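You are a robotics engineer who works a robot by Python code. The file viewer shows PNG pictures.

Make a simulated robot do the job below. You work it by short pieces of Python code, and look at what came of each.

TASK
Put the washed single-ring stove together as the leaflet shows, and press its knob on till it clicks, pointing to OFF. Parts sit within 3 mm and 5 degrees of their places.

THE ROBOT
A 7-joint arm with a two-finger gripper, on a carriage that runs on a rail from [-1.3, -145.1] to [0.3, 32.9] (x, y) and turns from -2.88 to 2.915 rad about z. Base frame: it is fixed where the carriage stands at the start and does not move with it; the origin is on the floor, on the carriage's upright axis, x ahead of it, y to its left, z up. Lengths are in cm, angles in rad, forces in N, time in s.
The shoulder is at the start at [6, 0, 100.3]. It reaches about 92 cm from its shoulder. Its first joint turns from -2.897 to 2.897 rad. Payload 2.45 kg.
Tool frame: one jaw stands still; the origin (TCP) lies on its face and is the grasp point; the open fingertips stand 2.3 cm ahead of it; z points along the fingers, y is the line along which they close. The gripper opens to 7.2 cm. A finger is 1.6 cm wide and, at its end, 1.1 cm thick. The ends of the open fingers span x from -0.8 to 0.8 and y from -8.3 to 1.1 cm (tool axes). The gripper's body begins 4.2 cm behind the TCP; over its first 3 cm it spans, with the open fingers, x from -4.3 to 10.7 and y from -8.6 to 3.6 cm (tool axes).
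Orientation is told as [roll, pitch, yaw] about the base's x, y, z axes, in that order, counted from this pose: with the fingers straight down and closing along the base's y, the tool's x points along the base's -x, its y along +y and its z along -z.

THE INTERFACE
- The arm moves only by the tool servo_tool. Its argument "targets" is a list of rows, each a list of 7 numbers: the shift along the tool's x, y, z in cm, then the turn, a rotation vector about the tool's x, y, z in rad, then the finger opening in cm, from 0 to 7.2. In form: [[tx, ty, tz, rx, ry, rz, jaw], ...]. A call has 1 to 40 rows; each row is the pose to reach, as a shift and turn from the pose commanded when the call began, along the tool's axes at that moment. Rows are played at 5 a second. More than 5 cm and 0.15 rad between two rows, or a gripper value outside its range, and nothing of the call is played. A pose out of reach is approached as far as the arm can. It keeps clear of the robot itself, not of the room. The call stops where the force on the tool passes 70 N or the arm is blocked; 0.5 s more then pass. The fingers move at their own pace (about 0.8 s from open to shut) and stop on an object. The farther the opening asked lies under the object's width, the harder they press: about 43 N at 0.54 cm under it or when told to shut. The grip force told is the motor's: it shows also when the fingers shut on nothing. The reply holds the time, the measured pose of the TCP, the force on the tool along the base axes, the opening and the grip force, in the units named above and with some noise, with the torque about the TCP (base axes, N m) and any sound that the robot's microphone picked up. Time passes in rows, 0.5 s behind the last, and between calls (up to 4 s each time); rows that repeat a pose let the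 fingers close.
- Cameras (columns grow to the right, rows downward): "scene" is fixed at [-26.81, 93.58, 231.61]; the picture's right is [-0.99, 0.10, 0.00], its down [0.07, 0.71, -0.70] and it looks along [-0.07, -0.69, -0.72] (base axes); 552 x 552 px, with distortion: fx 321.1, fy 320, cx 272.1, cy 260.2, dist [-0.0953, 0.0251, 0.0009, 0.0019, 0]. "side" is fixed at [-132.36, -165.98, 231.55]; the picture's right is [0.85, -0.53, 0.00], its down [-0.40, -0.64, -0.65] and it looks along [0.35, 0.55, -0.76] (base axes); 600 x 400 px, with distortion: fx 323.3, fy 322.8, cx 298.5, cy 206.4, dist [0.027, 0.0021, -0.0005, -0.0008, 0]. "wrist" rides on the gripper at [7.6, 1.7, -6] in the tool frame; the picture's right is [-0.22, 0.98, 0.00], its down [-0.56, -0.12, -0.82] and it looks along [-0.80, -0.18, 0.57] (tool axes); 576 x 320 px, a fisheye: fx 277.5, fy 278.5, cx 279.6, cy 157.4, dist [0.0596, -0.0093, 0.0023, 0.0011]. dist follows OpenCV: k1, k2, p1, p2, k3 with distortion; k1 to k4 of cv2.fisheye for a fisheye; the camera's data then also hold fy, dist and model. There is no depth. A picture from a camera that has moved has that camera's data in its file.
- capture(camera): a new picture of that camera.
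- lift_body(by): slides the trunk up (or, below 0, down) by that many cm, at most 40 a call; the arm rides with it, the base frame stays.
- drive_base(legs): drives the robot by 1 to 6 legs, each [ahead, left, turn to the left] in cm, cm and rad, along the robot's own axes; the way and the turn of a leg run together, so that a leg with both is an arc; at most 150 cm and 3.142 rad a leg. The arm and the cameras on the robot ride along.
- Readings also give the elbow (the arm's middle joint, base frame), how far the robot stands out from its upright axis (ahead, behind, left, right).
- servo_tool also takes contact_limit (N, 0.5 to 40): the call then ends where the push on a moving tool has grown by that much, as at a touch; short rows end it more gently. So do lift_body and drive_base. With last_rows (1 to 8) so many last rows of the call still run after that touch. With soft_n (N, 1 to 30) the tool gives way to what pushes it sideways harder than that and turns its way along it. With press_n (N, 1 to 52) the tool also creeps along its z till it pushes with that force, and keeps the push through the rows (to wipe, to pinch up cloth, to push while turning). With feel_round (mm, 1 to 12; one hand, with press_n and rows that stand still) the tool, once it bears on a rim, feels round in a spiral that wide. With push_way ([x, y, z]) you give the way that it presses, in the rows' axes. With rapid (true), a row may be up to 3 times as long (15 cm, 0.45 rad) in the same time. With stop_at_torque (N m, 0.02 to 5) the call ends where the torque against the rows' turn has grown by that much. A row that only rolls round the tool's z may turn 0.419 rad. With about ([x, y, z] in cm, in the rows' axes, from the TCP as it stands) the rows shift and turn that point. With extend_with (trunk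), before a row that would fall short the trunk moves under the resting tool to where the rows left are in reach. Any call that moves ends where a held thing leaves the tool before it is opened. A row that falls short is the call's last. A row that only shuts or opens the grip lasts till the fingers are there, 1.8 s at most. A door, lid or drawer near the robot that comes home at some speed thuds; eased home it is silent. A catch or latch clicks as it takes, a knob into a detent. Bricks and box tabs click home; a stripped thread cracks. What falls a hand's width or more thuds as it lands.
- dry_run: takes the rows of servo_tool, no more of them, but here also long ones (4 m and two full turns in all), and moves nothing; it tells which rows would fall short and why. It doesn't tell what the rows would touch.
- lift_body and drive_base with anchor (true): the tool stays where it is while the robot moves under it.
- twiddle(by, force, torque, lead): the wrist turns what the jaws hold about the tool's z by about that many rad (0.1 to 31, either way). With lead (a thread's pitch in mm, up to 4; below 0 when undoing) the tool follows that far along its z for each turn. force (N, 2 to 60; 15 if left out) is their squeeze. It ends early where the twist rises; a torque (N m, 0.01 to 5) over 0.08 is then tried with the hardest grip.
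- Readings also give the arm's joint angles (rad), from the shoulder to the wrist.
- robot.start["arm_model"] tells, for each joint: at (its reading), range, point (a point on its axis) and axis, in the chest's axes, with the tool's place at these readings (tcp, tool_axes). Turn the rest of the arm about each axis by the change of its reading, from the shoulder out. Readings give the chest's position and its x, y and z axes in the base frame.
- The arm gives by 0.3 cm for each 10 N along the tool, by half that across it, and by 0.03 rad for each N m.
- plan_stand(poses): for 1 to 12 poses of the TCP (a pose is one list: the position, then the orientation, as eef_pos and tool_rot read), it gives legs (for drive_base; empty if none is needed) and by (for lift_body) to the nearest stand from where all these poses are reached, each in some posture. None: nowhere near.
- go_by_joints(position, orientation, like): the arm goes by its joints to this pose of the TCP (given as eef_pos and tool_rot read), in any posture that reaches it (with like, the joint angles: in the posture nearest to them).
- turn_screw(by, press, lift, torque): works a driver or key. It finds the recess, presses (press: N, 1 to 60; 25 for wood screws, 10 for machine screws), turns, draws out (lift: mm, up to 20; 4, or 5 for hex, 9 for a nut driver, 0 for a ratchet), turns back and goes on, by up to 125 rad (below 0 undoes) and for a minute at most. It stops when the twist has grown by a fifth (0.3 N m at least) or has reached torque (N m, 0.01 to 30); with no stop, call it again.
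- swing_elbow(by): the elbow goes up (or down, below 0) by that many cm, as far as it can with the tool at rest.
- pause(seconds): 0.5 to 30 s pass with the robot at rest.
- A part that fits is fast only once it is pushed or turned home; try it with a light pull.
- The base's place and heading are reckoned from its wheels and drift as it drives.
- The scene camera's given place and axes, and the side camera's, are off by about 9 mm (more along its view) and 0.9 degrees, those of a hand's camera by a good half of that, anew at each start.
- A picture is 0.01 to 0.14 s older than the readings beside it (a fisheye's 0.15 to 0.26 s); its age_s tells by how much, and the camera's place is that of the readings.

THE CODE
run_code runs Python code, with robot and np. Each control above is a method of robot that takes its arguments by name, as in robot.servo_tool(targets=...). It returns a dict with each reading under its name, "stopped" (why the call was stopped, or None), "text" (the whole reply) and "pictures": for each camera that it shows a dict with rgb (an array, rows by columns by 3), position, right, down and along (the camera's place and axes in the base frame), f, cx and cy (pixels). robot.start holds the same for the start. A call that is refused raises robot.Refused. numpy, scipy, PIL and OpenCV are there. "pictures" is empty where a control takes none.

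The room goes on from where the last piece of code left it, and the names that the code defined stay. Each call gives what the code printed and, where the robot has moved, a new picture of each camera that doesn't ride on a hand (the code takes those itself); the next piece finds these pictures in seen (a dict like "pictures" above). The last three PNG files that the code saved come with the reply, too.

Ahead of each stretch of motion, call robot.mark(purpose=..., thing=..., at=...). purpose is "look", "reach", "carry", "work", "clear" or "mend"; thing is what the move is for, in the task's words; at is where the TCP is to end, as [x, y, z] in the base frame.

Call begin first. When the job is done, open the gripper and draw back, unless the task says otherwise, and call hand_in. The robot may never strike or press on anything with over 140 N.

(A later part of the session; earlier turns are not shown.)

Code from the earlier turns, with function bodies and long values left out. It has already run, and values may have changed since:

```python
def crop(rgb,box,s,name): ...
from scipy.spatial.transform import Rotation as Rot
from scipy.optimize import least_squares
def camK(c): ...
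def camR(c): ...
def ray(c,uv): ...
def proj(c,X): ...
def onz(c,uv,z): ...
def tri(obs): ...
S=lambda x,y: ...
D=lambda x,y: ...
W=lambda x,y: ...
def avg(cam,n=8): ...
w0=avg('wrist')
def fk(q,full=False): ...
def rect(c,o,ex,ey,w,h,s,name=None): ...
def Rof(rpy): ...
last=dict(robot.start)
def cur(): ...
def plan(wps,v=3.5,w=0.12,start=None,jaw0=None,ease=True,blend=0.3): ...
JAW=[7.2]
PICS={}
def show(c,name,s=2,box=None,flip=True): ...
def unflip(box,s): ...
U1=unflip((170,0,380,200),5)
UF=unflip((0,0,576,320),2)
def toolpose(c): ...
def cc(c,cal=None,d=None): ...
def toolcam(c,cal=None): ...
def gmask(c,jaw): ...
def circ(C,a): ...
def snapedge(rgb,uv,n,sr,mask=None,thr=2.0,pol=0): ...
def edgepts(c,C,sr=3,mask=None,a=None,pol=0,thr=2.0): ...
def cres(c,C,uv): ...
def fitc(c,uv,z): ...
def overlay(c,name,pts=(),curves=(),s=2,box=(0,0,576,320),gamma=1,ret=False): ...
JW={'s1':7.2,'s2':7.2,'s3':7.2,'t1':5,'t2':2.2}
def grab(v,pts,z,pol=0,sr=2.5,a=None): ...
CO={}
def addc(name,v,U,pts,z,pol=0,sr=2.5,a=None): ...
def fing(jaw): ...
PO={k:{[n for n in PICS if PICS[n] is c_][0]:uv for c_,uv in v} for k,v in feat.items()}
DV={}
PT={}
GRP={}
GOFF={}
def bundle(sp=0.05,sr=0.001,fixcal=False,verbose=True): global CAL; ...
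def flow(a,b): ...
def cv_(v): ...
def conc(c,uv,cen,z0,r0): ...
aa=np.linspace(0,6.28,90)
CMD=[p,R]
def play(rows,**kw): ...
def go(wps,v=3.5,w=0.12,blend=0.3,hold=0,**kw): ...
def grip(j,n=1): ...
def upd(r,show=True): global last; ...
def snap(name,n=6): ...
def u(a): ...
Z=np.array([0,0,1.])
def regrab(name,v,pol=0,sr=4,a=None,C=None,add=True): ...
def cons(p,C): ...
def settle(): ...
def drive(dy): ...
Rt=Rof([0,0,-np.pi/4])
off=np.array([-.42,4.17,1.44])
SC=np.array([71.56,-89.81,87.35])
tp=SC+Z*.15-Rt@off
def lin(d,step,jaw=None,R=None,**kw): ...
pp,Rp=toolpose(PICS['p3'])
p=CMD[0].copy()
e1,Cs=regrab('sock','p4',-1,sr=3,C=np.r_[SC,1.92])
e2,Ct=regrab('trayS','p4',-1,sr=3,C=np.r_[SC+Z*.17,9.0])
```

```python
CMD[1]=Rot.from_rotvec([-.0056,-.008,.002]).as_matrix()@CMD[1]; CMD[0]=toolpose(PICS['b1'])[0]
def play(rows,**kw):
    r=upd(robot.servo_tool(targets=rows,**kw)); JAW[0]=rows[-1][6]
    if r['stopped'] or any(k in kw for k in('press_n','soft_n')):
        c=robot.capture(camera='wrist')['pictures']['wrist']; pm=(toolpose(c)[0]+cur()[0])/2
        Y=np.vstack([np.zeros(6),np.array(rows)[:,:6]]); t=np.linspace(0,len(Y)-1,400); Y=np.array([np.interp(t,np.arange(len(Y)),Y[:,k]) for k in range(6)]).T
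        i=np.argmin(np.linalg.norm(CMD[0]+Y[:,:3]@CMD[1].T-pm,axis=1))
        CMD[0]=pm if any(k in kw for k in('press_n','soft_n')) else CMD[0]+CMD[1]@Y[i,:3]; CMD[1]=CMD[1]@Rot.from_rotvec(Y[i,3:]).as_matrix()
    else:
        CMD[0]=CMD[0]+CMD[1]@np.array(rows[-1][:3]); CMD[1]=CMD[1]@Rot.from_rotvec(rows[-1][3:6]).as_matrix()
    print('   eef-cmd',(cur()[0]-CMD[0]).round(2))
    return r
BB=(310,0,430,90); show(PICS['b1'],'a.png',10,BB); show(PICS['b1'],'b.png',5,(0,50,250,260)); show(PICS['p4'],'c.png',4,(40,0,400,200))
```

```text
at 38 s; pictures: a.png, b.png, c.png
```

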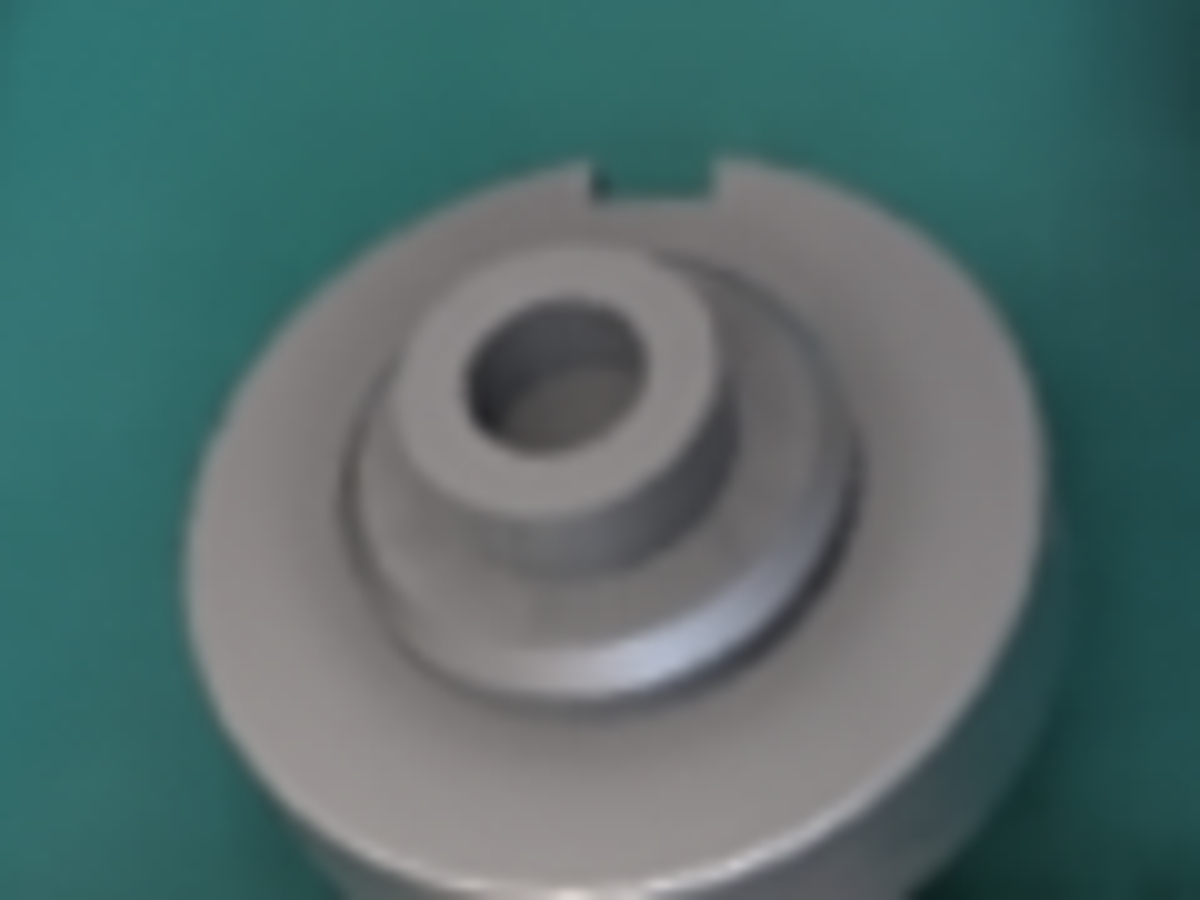

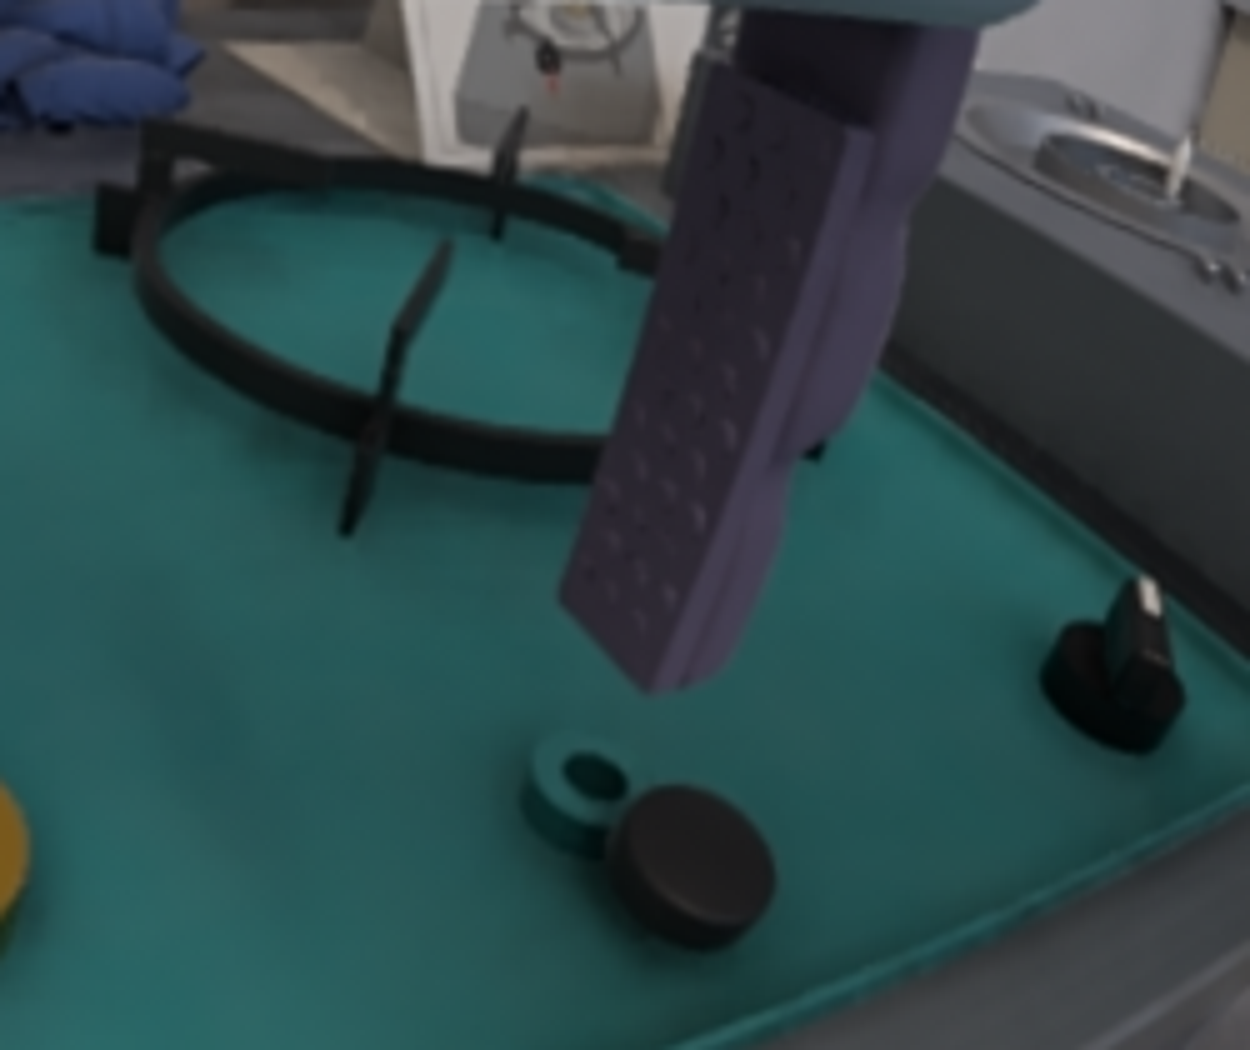

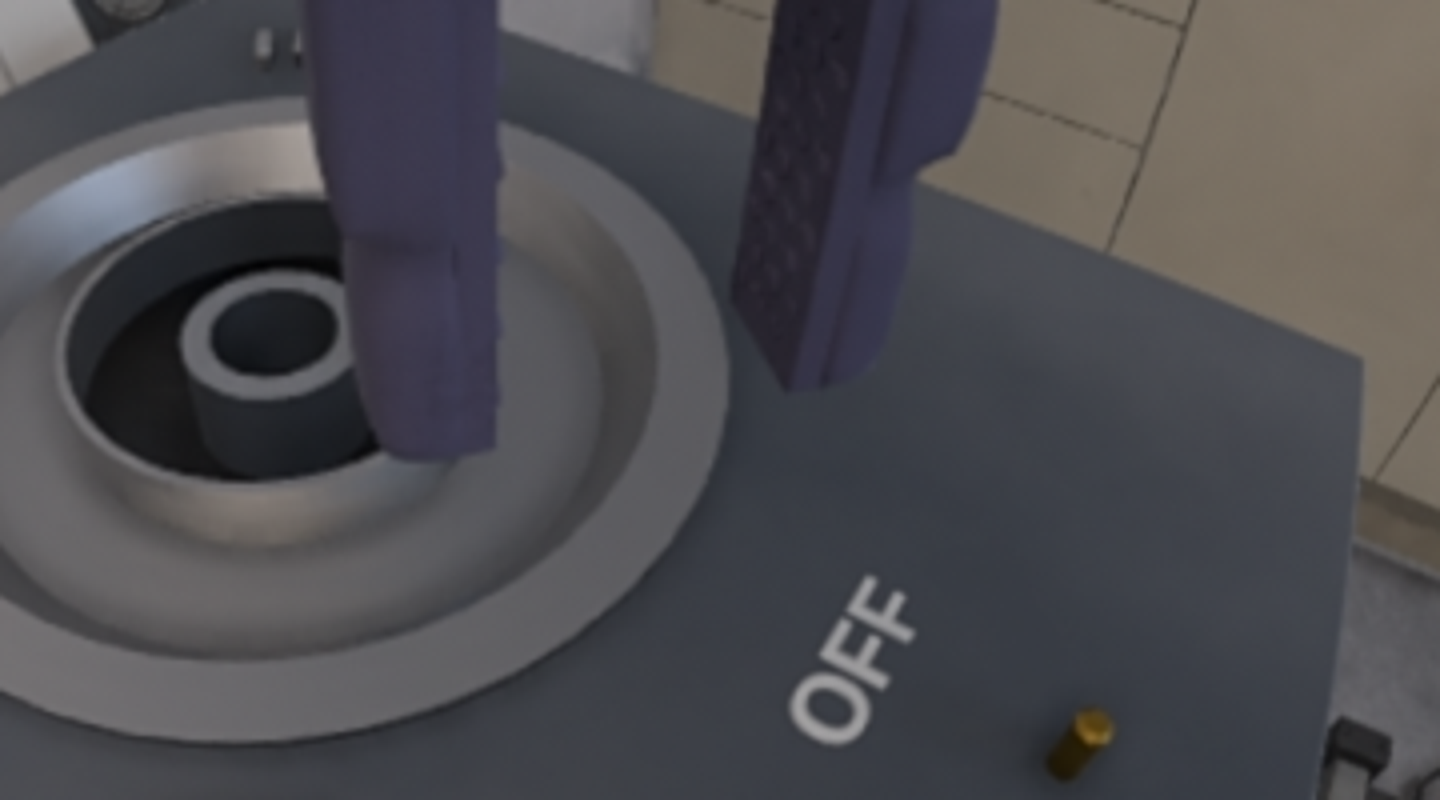

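```python
Ue=unflip((0,50,250,260),5);Ug=unflip((40,0,400,200),4);Uh=unflip(BB,10);U7=unflip((0,50,240,240),5)
PO['kw1']['b1']=Ue(1146,579);PO['kw2']['b1']=Ue(1153,613);PO['g2']['b1']=Ue(525,107);PO['g3']['b1']=Ue(142,122);PO['gf']['b1']=Ue(345,536);PO['lfBL']['b1']=Ue(423,165);PO['ign']['b1']=Ue(1191,131)
PO['ign']['p1']=unflip((260,0,500,180),5)(839,446);PO['ign']['p2']=UF(467,295);PO['ign']['t7']=U7(189,126)
PO['nr1']['t7']=U7(577,210);PO['nr2']['t7']=U7(608,235);PO['nl2']['t7']=U7(500,690);PO['spb']['t7']=U7(986,580);PO['spb']['p4']=Ug(1064,763)
PO['spt']={'t7':U7(1014,526),'p4':Ug(1094,725),'s1':U1(674,835)}
PO['cNR']={'t7':U7(1061,318),'p4':Ug(1365,359),'s1':UF(948,583)}
PO['fr1']['p4']=Ug(264,42);PO['fl1']['p4']=UF(226,417);PO['fl2']['p4']=UF(235,400);PO['cFL']['p4']=UF(107,421)
PO['nr1']['p2']=UF(868,347);PO['nr2']['p2']=UF(893,375);PO['cFR']['p2']=UF(427,167);PO['fr1']['p2']=UF(397,211);PO['fr2']['p2']=UF(427,207)
del CO['well']['o']['p1']
cons2=cons
def cons(p,C): return cons2(p,C)+[(p['cNR'][2]-C['well'][2])/.03,*(p['spt'][:2]-p['spb'][:2])/.03,(C['trayS'][3]-C['trayo'][3])/.02,*(C['trayi3'][2:]-C['trayi'][2:])/.02,*(C['trayo3'][2:]-C['trayo'][2:])/.02]
bundle(sp=.1,sr=.002)
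c=cv_('b1')
for z in (82.5,83.5,84.5):
    C=fitc(c,np.array([Uh(*p) for p in[(186,570),(300,305),(560,165),(850,190),(1046,480),(900,765),(600,895),(280,795)]]),z)
    N=onz(c,[Uh(590,160),Uh(716,155),Uh(592,206),Uh(714,198)],z)-C[:3]
    print(C.round(2),np.degrees(np.arctan2(N[:,1],N[:,0])).round(1),np.linalg.norm(N,axis=1).round(2),np.linalg.norm(N[0]-N[1]))
crop(w0['rgb'][::-1,::-1],(180,140,260,185),14,'a.png')
```

```text
cal [-0.1146 -0.0023  0.3451 -0.0012 -0.0129 -0.0044] [ 0.07  -0.007] sd [0.0448 0.0283 0.0611 0.0012 0.0014 0.0017] {'B': array([ 0.12951531,  0.02192161, -0.00084531])}
{'cal': 0.92, 'd': 1.1, 'g': 0.75, 'f': 1.09, 'ign': 0.67, 'ignb': 0.28, 'nl1': 0.42, 'nl2': 0.35, 'nr1': 0.29, 'nr2': 0.62, 'fl1': 0.18, 'fl2': 0.73, 'fr1': 0.85, 'fr2': 0.71, 'cFR': 0.82, 'cFL': 0.5, 'cNLb': 0.11, 'kw1': 0.47, 'kw2': 0.45, 'spb': 0.44, 'lfBL': 1.01, 'lfk': 0.35, 'lfr': 0.3, 'g1': 0.21, 'g2': 0.42, 'g3': 0.92, 'cNL': 0.83, 'gf': 0.34, 'spt': 0.23, 'cNR': 0.34, 'well:s1': 0.25, 'well:s2': 0.33, 'well:t1': 0.24, 'sock:s2': 0.16, 'sock:t1': 0.52, 'sock:p1': 0.14, 'sock:p2': 0.15, 'sock:p4': 0.21, 'socki:s2': 0.24, 'socki:p1': 0.1, 'socki:p2': 0.14, 'trayo:t1': 0.2, 'trayo:t2': 0.15, 'trayi:t1': 0.26, 'trayi:t2': 0.14, 'trayi2:t3': 0.19, 'trayo2:t3': 0.17, 'trayi3:t4': 0.13, 'trayo3:t4': 0.12, 'trayS:p4': 0.14, 'con': 0.31}
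b1 [-0.0381  0.0241  0.0481 -0.0001  0.0003 -0.0009]
p1 [ 0.0749  0.0247  0.0179  0.0001 -0.0004 -0.0002]
p2 [ 0.049  -0.0478  0.0332  0.0012 -0.0005 -0.0007]
p4 [ 0.0216 -0.0017 -0.0585  0.001  -0.0008 -0.0004]
s1 [-0.0231  0.0473 -0.0979 -0.0016  0.0018  0.0008]
s2 [-0.3851 -0.1219  0.1435 -0.0009 -0.0001 -0.0005]
s3 [-0.0733 -0.007  -0.0822  0.0003  0.0009 -0.    ]
t1 [ 0.134  -0.1131 -0.009   0.0012 -0.0063 -0.0023]
t2 [-0.0999  0.0085 -0.0217  0.      0.0011  0.001 ]
t3 [ 0.0076 -0.0073  0.2857 -0.0019  0.0013  0.0007]
t4 [-0.     -0.     -0.011  -0.     -0.0005  0.    ]
t7 [ 0.15    0.5527 -0.0987 -0.0002 -0.0006  0.001 ]
ign [ 71.75 -92.77  89.84]
ignb [ 71.74 -92.8   84.94]
nl1 [ 64.27 -81.4   88.11]
nl2 [ 63.46 -82.19  88.12]
nr1 [ 64.13 -98.06  88.13]
nr2 [ 63.36 -97.28  88.11]
fl1 [ 79.3  -81.5   88.12]
fl2 [ 80.09 -82.29  88.12]
fr1 [ 80.1  -97.47  88.13]
fr2 [ 79.37 -98.32  88.13]
cFR [  84.95 -103.28   87.45]
cFL [ 85.22 -76.58  87.46]
cNLb [ 51.5  -76.26  81.29]
kw1 [ 56.92 -68.97  83.25]
kw2 [ 55.91 -67.73  83.22]
spb [ 55.55 -89.71  87.51]
lfBL [ 90.37 -67.89  80.3 ]
lfk [ 94.75 -81.07  87.79]
lfr [ 97.32 -75.26  92.41]
g1 [ 72.72 -62.3   85.43]
g2 [ 83.44 -66.66  85.48]
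g3 [ 83.61 -51.4   85.39]
cNL [ 51.76 -75.65  87.45]
gf [ 67.24 -50.51  80.48]
spt [ 55.56 -89.7   88.67]
cNR [  51.37 -102.91   87.46]
well [ 71.73 -89.79  87.46   7.97]
sock [ 71.73 -89.79  87.44   1.9 ]
socki [ 71.73 -89.78  87.44   1.32]
trayo [ 74.92 -35.02  81.9    9.  ]
trayi [ 74.91 -35.01  82.05   4.16]
trayi2 [ 71.97 -32.35  82.06   4.17]
trayo2 [ 71.97 -32.36  81.9    8.99]
trayi3 [ 71.48 -31.85  82.06   4.17]
trayo3 [ 71.5  -31.87  81.9    8.99]
trayS [ 71.68 -89.76  87.65   9.  ]
[ 55.23 -29.24  82.5    3.09] [  2.8 -16.    2.8 -18. ] [3.07 3.08 2.61 2.67] 1.0047442991695157
[ 54.56 -29.47  83.5    2.91] [  2.8 -16.    2.8 -18. ] [2.89 2.9  2.46 2.51] 0.9447340766065049
[ 53.89 -29.71  84.5    2.72] [  2.8 -16.    2.8 -18. ] [2.71 2.71 2.3  2.35] 0.8847238540434914
at 38 s; pictures: a.png
```

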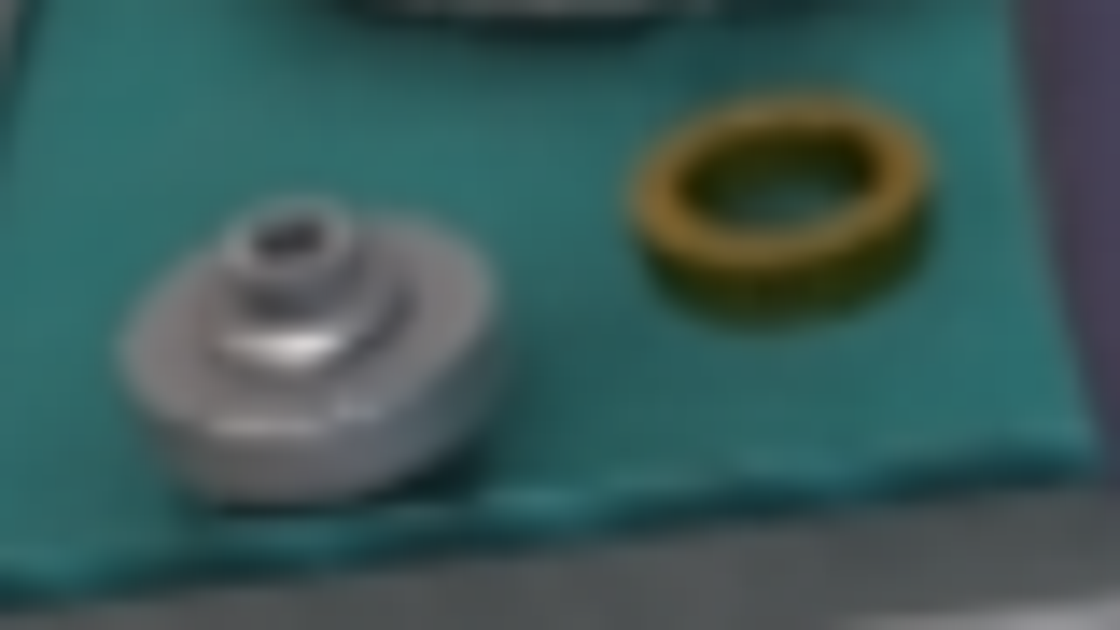

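```python
psi=np.radians(-22); BC=np.array([54.4,-29.5,0])
go([(BC+3.5*u(psi+np.pi/2)-1.0*u(psi)+Z*88.8,[0,0,psi],7.2)],v=3)
settle(); snap('b2',10); GRP['b2']='B'
def gdv(v):
    gg=GOFF['B']; p=toolpose(PICS[v])[0]-[0,-60,0]; return np.r_[gg[0]-gg[2]*p[1],gg[1]+gg[2]*p[0],0,0,0,gg[2]]
def cv_(v): return cc(PICS[v],None,DV[v] if v in DV else gdv(v))
def toB(X):
    gg=GOFF['B']; X=np.array(X,float); return X-[gg[0]-gg[2]*(X[1]+60),gg[1]+gg[2]*X[0],0]
show(PICS['b2'],'a.png'); B2=(150,0,310,130); show(PICS['b2'],'b.png',8,B2)
```

```text
time_s: 40.0 | eef_pos: [54.71, -25.77, 88.85] | tool_rot: [-0.002, 0.004, -0.381] | ft_force: [-0.5, -0.5, 0.1] | moment: [-0.01, -0.02, -0.02] | width: 7.17 | grasp_force: 0.0 | joint angles: [-0.888, 1.166, -0.332, 0.74, -0.122, 1.517, 0.607] | chest position: [-0.61, -76.29, 100.4]
   eef-cmd [-0.07  0.11  0.05]
time_s: 40.5 | eef_pos: [54.7, -25.76, 88.86] | tool_rot: [-0.002, 0.004, -0.379] | ft_force: [0.9, 0.6, -0.2] | mean force: [0.16, -0.1, 0.04] | moment: [0.01, -0.01, -0.01] | width: 7.17 | grasp_force: 0.0 | joint angles: [-0.888, 1.166, -0.332, 0.742, -0.122, 1.513, 0.606] | chest position: [-0.61, -76.28, 100.39]
at 40 s; pictures: scene, side, a.png, b.png
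```

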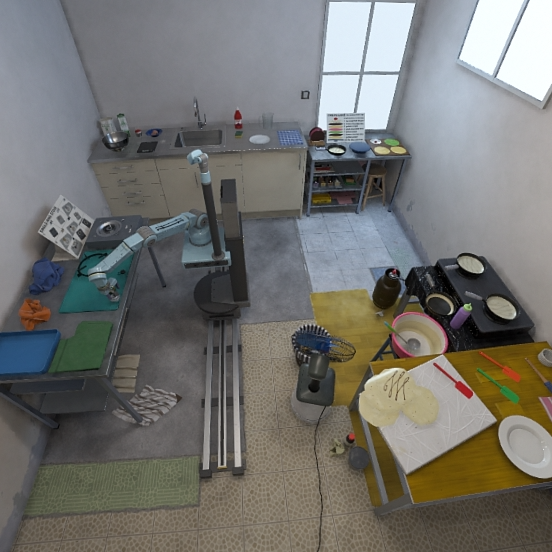

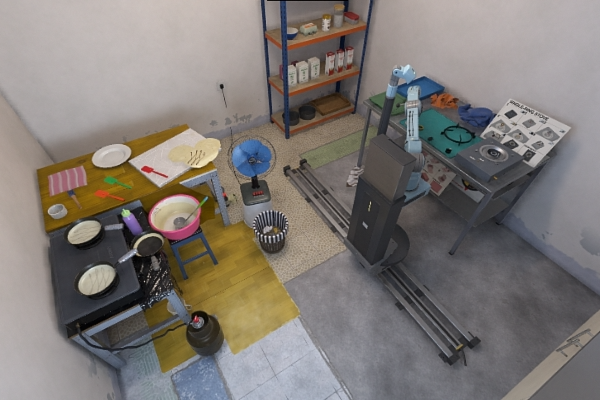

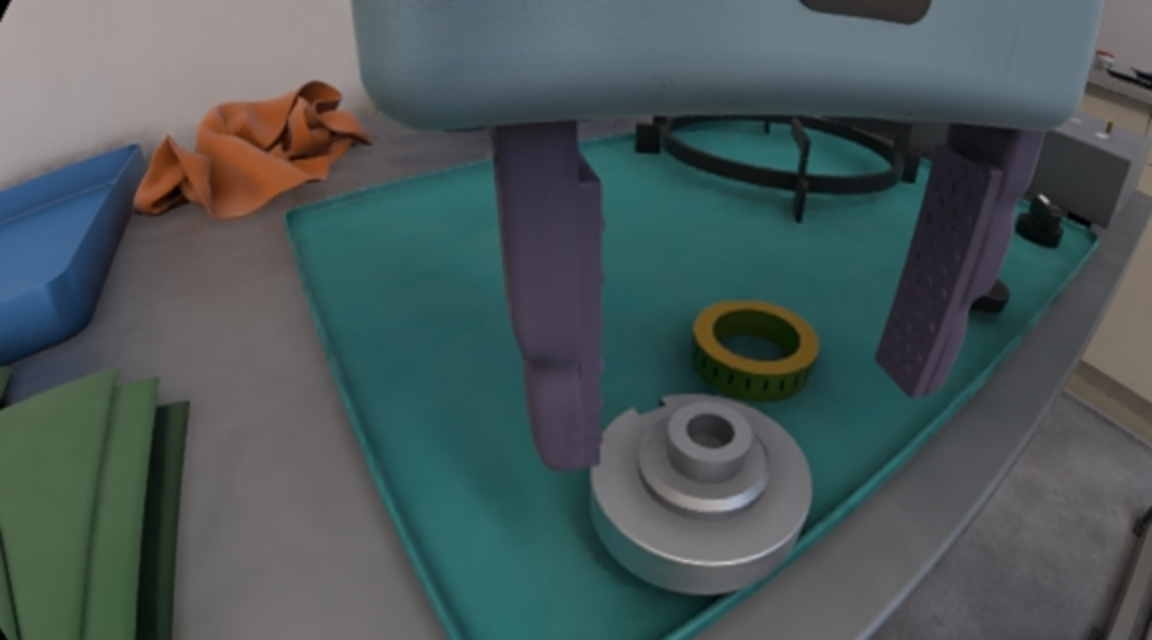

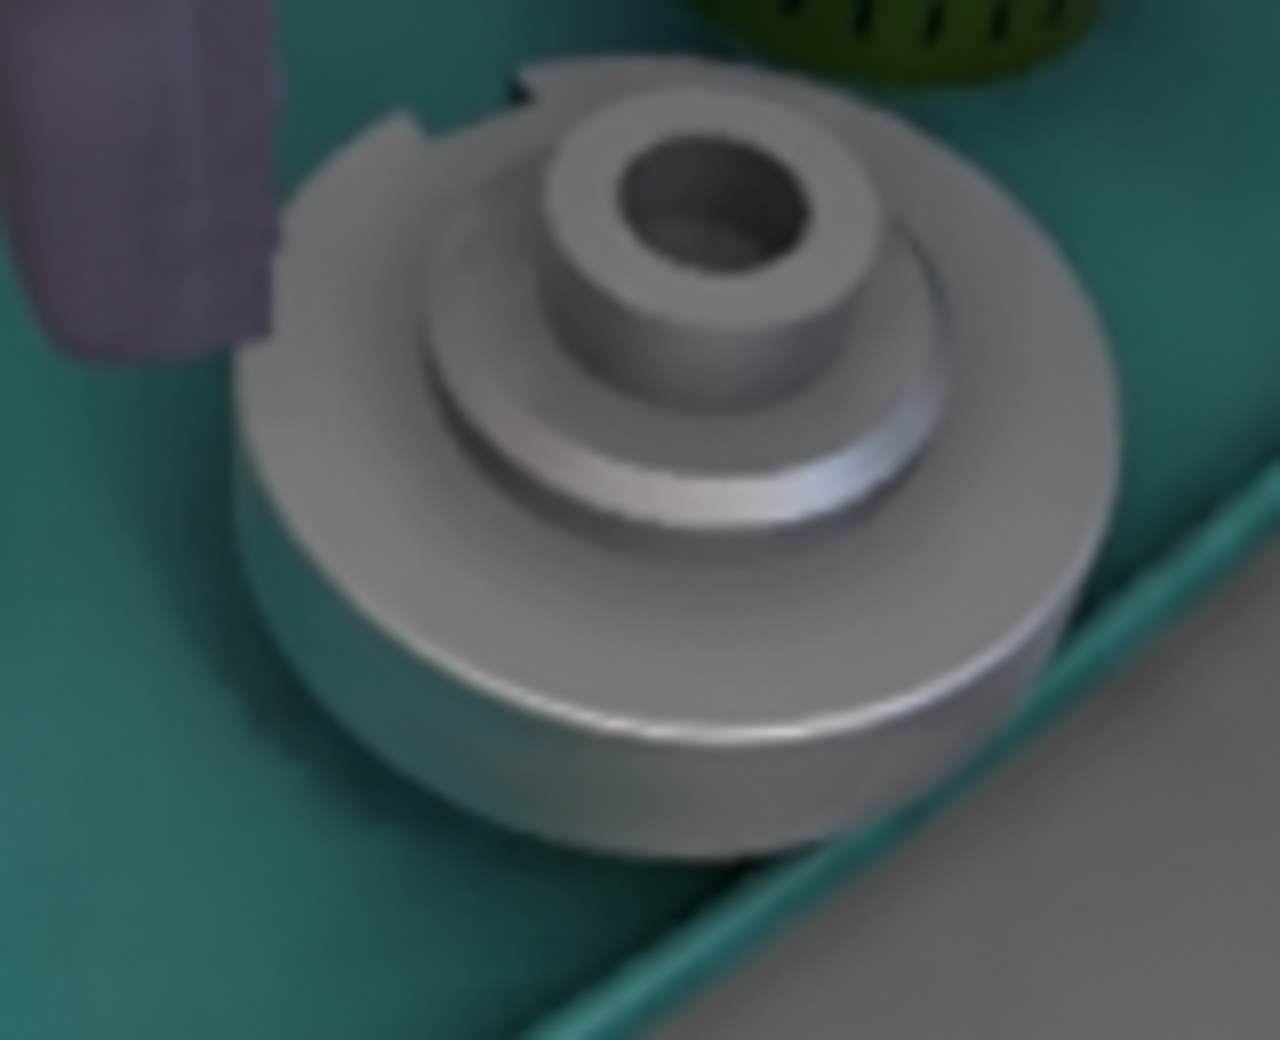

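```python
Ui=unflip(B2,8)
def grab(v,pts,z,pol=0,sr=2.5,a=None):
    c=cv_(v); C=fitc(c,np.array(pts),z); m=gmask(c,JW[v])
    e=edgepts(c,C,sr,m,a,pol); C=fitc(c,e,z); e=edgepts(c,C,1.25,m,a,pol); C=fitc(c,e,z); r=cres(c,C,e); e=e[abs(r)<.8]
    print(v,C.round(2),len(e),r.std().round(2)); return e,C
ar=np.r_[np.arange(15,100,4.),np.arange(-130,-25,4.)]
addc('bd','b1',Uh,[(186,570),(300,305),(560,165),(850,190),(1046,480),(900,765),(600,895),(280,795)],83.7,-1,1.5,np.arange(12,335,5.))
addc('bd','b2',Ui,[(236,380),(330,165),(640,56),(1000,185),(1120,430),(980,670),(720,742),(400,635)],83.7,-1,1.5,np.r_[np.arange(12,125,5.),np.arange(205,335,5.)])
addc('bh','b1',Uh,[(463,390),(570,296),(650,360),(540,455)],85.4,1,1.5)
addc('bh','b2',Ui,[(616,195),(705,132),(812,210),(722,273)],85.4,1,1.5)
addc('ro','b1',UF,[(610,416),(650,430),(664,462),(640,495),(598,505),(550,485)],82,-1,2)
addc('ro','b2',UF,[(693,330),(740,301),(800,315),(819,348),(775,375),(715,360)],82,-1,2)
addc('ri','b1',UF,[(610,427),(636,439),(645,460),(625,484),(598,490),(570,478)],82,1,2)
addc('ri','b2',UF,[(713,328),(745,309),(787,319),(800,342),(768,362),(728,351)],82,1,2)
PO['n1']={'b1':Uh(590,160),'b2':Ui(405,110)};PO['n2']={'b1':Uh(716,155),'b2':Ui(518,68)};PO['n3']={'b1':Uh(592,206),'b2':Ui(426,142)};PO['n4']={'b1':Uh(714,198),'b2':Ui(535,100)}
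PO['gf']['b2']=UF(799,222);PO['spt']['b2']=UF(1111,124)
cons3=cons
def cons(p,C): return cons3(p,C)+[*(C['bd'][:2]-C['bh'][:2])/.02,*(C['ro'][:3]-C['ri'][:3])/.02]+[(p[k][2]-C['bd'][2])/.02 for k in('n1','n2','n3','n4')]
bundle(sp=.1,sr=.002,verbose=False)
BC=CO['bd']['C']; N=np.array([PT[k] for k in('n1','n2','n3','n4')])-BC[:3]; print(np.degrees(np.arctan2(N[:,1],N[:,0])).round(1),np.linalg.norm(N,axis=1).round(2),np.linalg.norm(N[0]-N[1]),DV['b2'],DV['b1'])
c=cv_('b2'); e=np.array([Ui(*p) for p in[(300,620),(450,775),(700,860),(830,842)]])
print('bottom',least_squares(lambda x:cres(c,[BC[0],BC[1],x[0],BC[3]],e),[82]).x, PT['ign']-CO['sock']['C'][:3])
overlay(c,'a.png',[CO[k]['o']['b2'] for k in('bd','bh','ro','ri')],s=6,box=(150,10,310,180));
```

```text
b1 [ 54.38 -29.53  83.7    2.87] 55 0.13
b2 [ 54.53 -29.    83.7    2.84] 41 0.17
b1 [ 54.15 -29.61  85.4    0.57] 72 0.07
b2 [ 54.31 -28.73  85.4    0.55] 72 0.09
b1 [ 59.19 -36.92  82.     2.55] 47 0.12
b2 [ 59.27 -36.7   82.     2.54] 63 0.2
b1 [ 59.17 -36.91  82.     1.77] 44 0.1
b2 [ 59.26 -36.68  82.     1.76] 72 0.1
cal [-0.1091  0.0035  0.3255 -0.0013 -0.0126 -0.0042] [ 0.073 -0.013] sd [0.0443 0.0277 0.0615 0.0011 0.0013 0.0016] {'B': array([ 0.08756384, -0.03372515, -0.00006482])}
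{'cal': 0.93, 'd': 1.07, 'g': 0.51, 'f': 1.11, 'ign': 0.66, 'ignb': 0.27, 'nl1': 0.41, 'nl2': 0.36, 'nr1': 0.29, 'nr2': 0.63, 'fl1': 0.19, 'fl2': 0.73, 'fr1': 0.84, 'fr2': 0.7, 'cFR': 0.83, 'cFL': 0.5, 'cNLb': 0.12, 'kw1': 0.45, 'kw2': 0.45, 'spb': 0.45, 'lfBL': 1.03, 'lfk': 0.35, 'lfr': 0.3, 'g1': 0.21, 'g2': 0.43, 'g3': 0.91, 'cNL': 0.78, 'gf': 0.39, 'spt': 0.38, 'cNR': 0.35, 'n1': 0.67, 'n2': 0.96, 'n3': 0.53, 'n4': 0.08, 'well:s1': 0.25, 'well:s2': 0.33, 'well:t1': 0.24, 'sock:s2': 0.16, 'sock:t1': 0.52, 'sock:p1': 0.14, 'sock:p2': 0.15, 'sock:p4': 0.21, 'socki:s2': 0.24, 'socki:p1': 0.11, 'socki:p2': 0.15, 'trayo:t1': 0.2, 'trayo:t2': 0.15, 'trayi:t1': 0.26, 'trayi:t2': 0.15, 'trayi2:t3': 0.19, 'trayo2:t3': 0.16, 'trayi3:t4': 0.13, 'trayo3:t4': 0.12, 'trayS:p4': 0.14, 'bd:b1': 0.18, 'bd:b2': 0.22, 'bh:b1': 0.1, 'bh:b2': 0.12, 'ro:b1': 0.16, 'ro:b2': 0.26, 'ri:b1': 0.14, 'ri:b2': 0.13, 'con': 0.3}
well [ 71.71 -89.78  87.46   7.98]
sock [ 71.72 -89.78  87.45   1.9 ]
socki [ 71.72 -89.78  87.45   1.33]
trayo [ 74.9  -35.    81.93   8.99]
trayi [ 74.89 -35.    82.08   4.16]
trayi2 [ 71.95 -32.36  82.08   4.17]
trayo2 [ 71.95 -32.36  81.93   8.99]
trayi3 [ 71.47 -31.84  82.09   4.17]
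trayo3 [ 71.5  -31.85  81.92   8.99]
trayS [ 71.66 -89.74  87.66   8.99]
bd [ 54.66 -29.38  83.27   2.96]
bh [ 54.66 -29.38  84.7    0.6 ]
ro [ 59.26 -36.92  81.9    2.56]
ri [ 59.26 -36.91  81.89   1.78]
[  2.2 -16.9   3.4 -17.5] [2.94 2.95 2.58 2.6 ] 0.976413410105969 [ 0.03727607 -0.082151    0.02542354 -0.00063901  0.00093066  0.00020352] [ 0.08393731  0.02487005  0.07250578  0.0001673   0.00031683 -0.00117843]
bottom [82.02447477] [ 0.0232176  -2.98839759  2.40112713]
at 40 s; pictures: a.png
```

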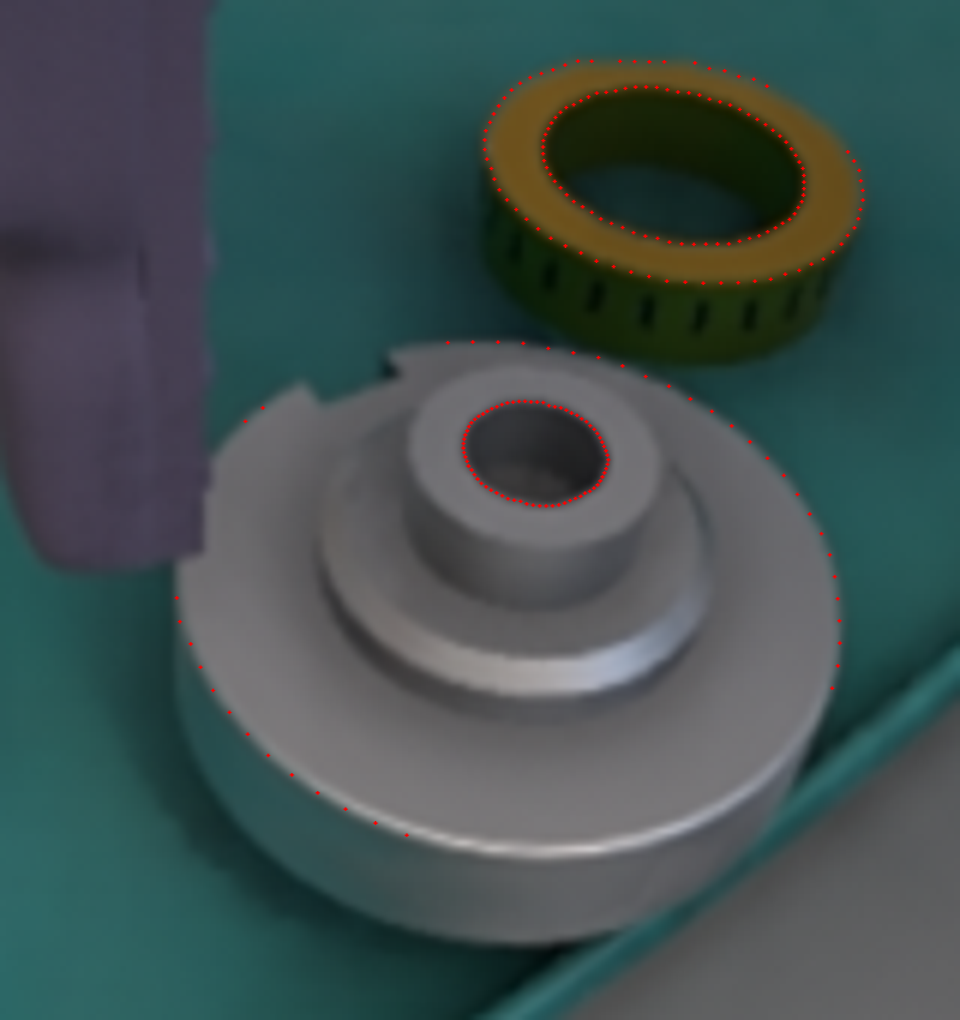

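```python
def tpose(v):
    p,R=toolpose(PICS[v]); d=DV[v] if v in DV else gdv(v); return p+d[:3],Rot.from_rotvec(d[3:]).as_matrix()@R
def rebase(v): 
    print('rebase',(tpose(v)[0]-CMD[0]).round(2)); CMD[0]=tpose(v)[0]
rebase('b2'); b=np.r_[BC[:2],0]; n=u(psi+np.pi/2)
robot.mark(purpose='reach',thing='burner',at=list(b+3.05*n+Z*84.85))
go([(b+3.45*n+Z*86.3,[0,0,psi],7.2),(b+3.15*n+Z*84.85,[0,0,psi],7.2)],v=1.0)
settle(); snap('b3'); GRP['b3']='B'
e1,C1=regrab('bh','b3',1,3); e2,C2=regrab('bd','b3',-1,3,a=np.r_[np.arange(12,125,5.),np.arange(205,290,5.)])
p,R=tpose('b3'); print(R.T@(C1[:3]-p),R.T@(C2[:3]-p))
overlay(cv_('b3'),'a.png',[e1,e2]);
```

```text
rebase [-0.05 -0.07  0.  ]
time_s: 42.2 | eef_pos: [55.77, -26.45, 84.85] | tool_rot: [-0.004, 0.004, -0.379] | ft_force: [-0.4, -0.8, 0.0] | moment: [0.01, 0.03, 0.02] | width: 7.17 | grasp_force: 0.1 | joint angles: [-0.866, 1.223, -0.318, 0.735, -0.096, 1.447, 0.616] | chest position: [-0.61, -76.28, 100.39]
   eef-cmd [-0.07  0.01  0.  ]
time_s: 42.7 | eef_pos: [55.76, -26.44, 84.89] | tool_rot: [-0.003, 0.003, -0.379] | ft_force: [0.2, 0.2, -0.3] | mean force: [0.08, 0.25, -0.16] | moment: [0.0, 0.01, 0.01] | width: 7.17 | grasp_force: 0.0 | joint angles: [-0.866, 1.223, -0.318, 0.735, -0.096, 1.449, 0.616] | chest position: [-0.61, -76.28, 100.4]
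bh b3 [ 54.62 -29.28  84.7    0.59] 72 0.1
bd b3 [ 54.62 -29.29  83.27   2.93] 24 0.33
[ 0.10252668 -2.99432511  0.12889926] [ 0.09156226 -3.00116187  1.5504346 ]
at 43 s; pictures: scene, side, a.png
```

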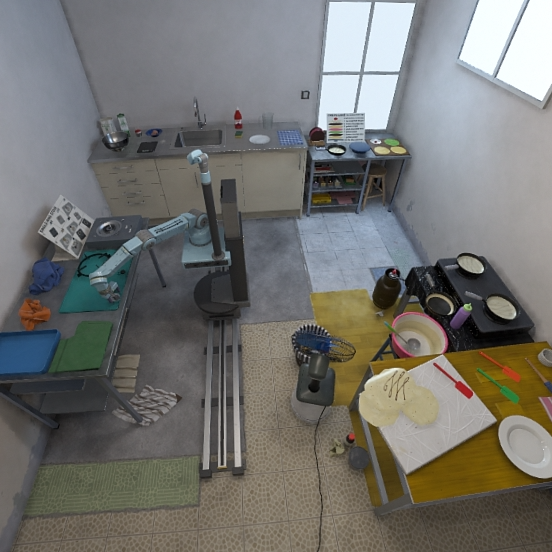

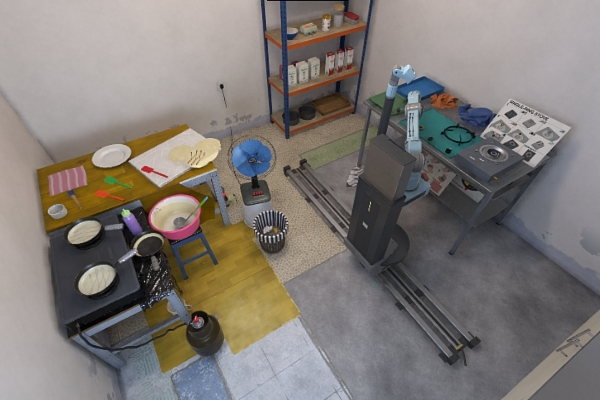

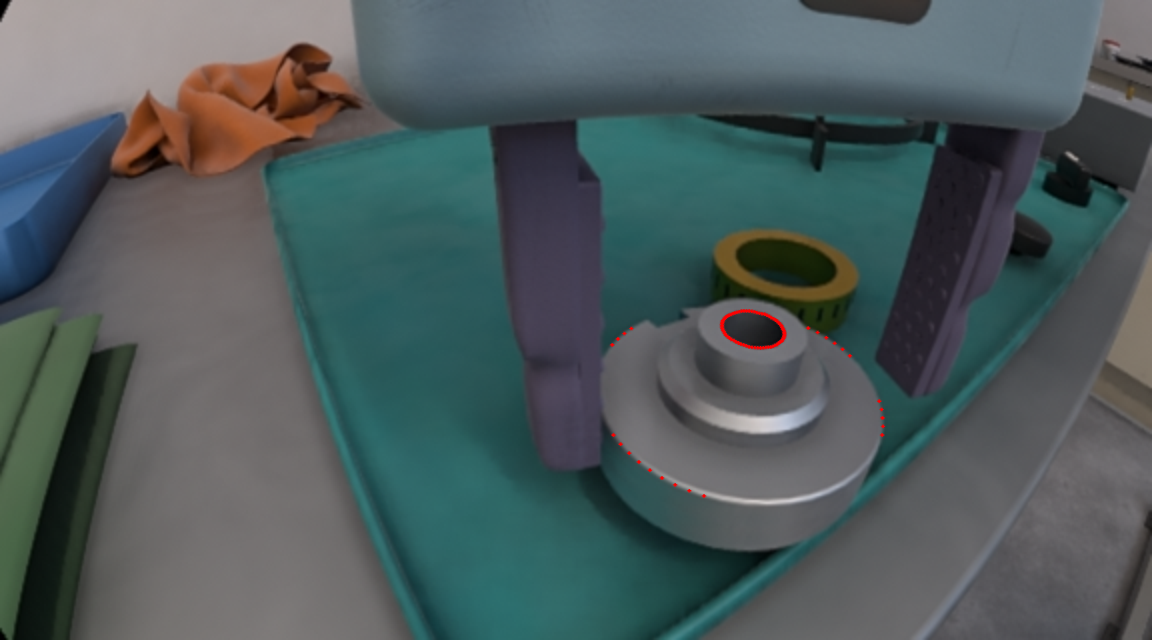

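```python
play([[0,0,0,0,0,0,6.2],[0,0,0,0,0,0,5.3],[0,0,0,0,0,0,5.3]])
snap('b4'); GRP['b4']='B'; show(PICS['b4'],'b.png')
assert 5.5<last['width']<6.1
psi2=psi+np.radians(-89.6+7.2); S0=CO['sock']['C'][:3].copy(); tp=np.r_[S0[:2],0]+2.95*u(psi2+np.pi/2)
robot.mark(purpose='carry',thing='burner',at=list(tp+Z*90.3))
p=CMD[0].copy()
go([(p+Z*8,[0,0,psi],5.3),([60,-50,96],[0,0,psi-.45],5.3),(tp+Z*95.6,[0,0,psi2],5.3)],v=3.8,blend=.5)
settle(); snap('b5',10); GRP['b5']='B'
overlay(cv_('b5'),'a.png',curves=[circ(CO['sock']['C'],aa[::3]),circ(CO['trayS']['C'],aa),np.array([PT[k] for k in('ign','nl1','nl2','nr1','nr2','fl1','fl2','fr1','fr2','cFR','cNR','spt')])]);
```

```text
time_s: 44.1 | eef_pos: [55.75, -26.45, 84.89] | tool_rot: [-0.002, 0.004, -0.389] | ft_force: [0.0, -0.8, -0.1] | mean force: [-0.03, -0.15, 0.0] | moment: [-0.03, 0.0, -0.02] | width: 5.87 | grasp_force: 42.0 | joint angles: [-0.867, 1.223, -0.319, 0.735, -0.094, 1.449, 0.623] | chest position: [-0.61, -76.28, 100.4]
   eef-cmd [-0.09  0.01  0.04]
time_s: 49.0 | eef_pos: [74.5, -90.59, 95.61] | tool_rot: [-0.003, 0.0, -1.822] | ft_force: [-0.4, -0.3, -1.0] | moment: [0.02, -0.04, 0.0] | width: 5.86 | grasp_force: 42.0 | joint angles: [0.054, 1.161, -0.63, 0.618, 0.024, 1.773, 0.878] | chest position: [-0.64, -76.19, 100.53]
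   eef-cmd [-0.07 -0.08  0.01]
time_s: 49.5 | eef_pos: [74.52, -90.58, 95.61] | tool_rot: [-0.004, 0.0, -1.82] | ft_force: [0.3, 0.8, -0.3] | mean force: [0.23, -0.1, -0.89] | moment: [-0.03, -0.03, -0.02] | width: 5.86 | grasp_force: 41.7 | joint angles: [0.054, 1.159, -0.632, 0.62, 0.024, 1.773, 0.878] | chest position: [-0.63, -76.2, 100.53]
at 49 s; pictures: scene, side, b.png, a.png
```

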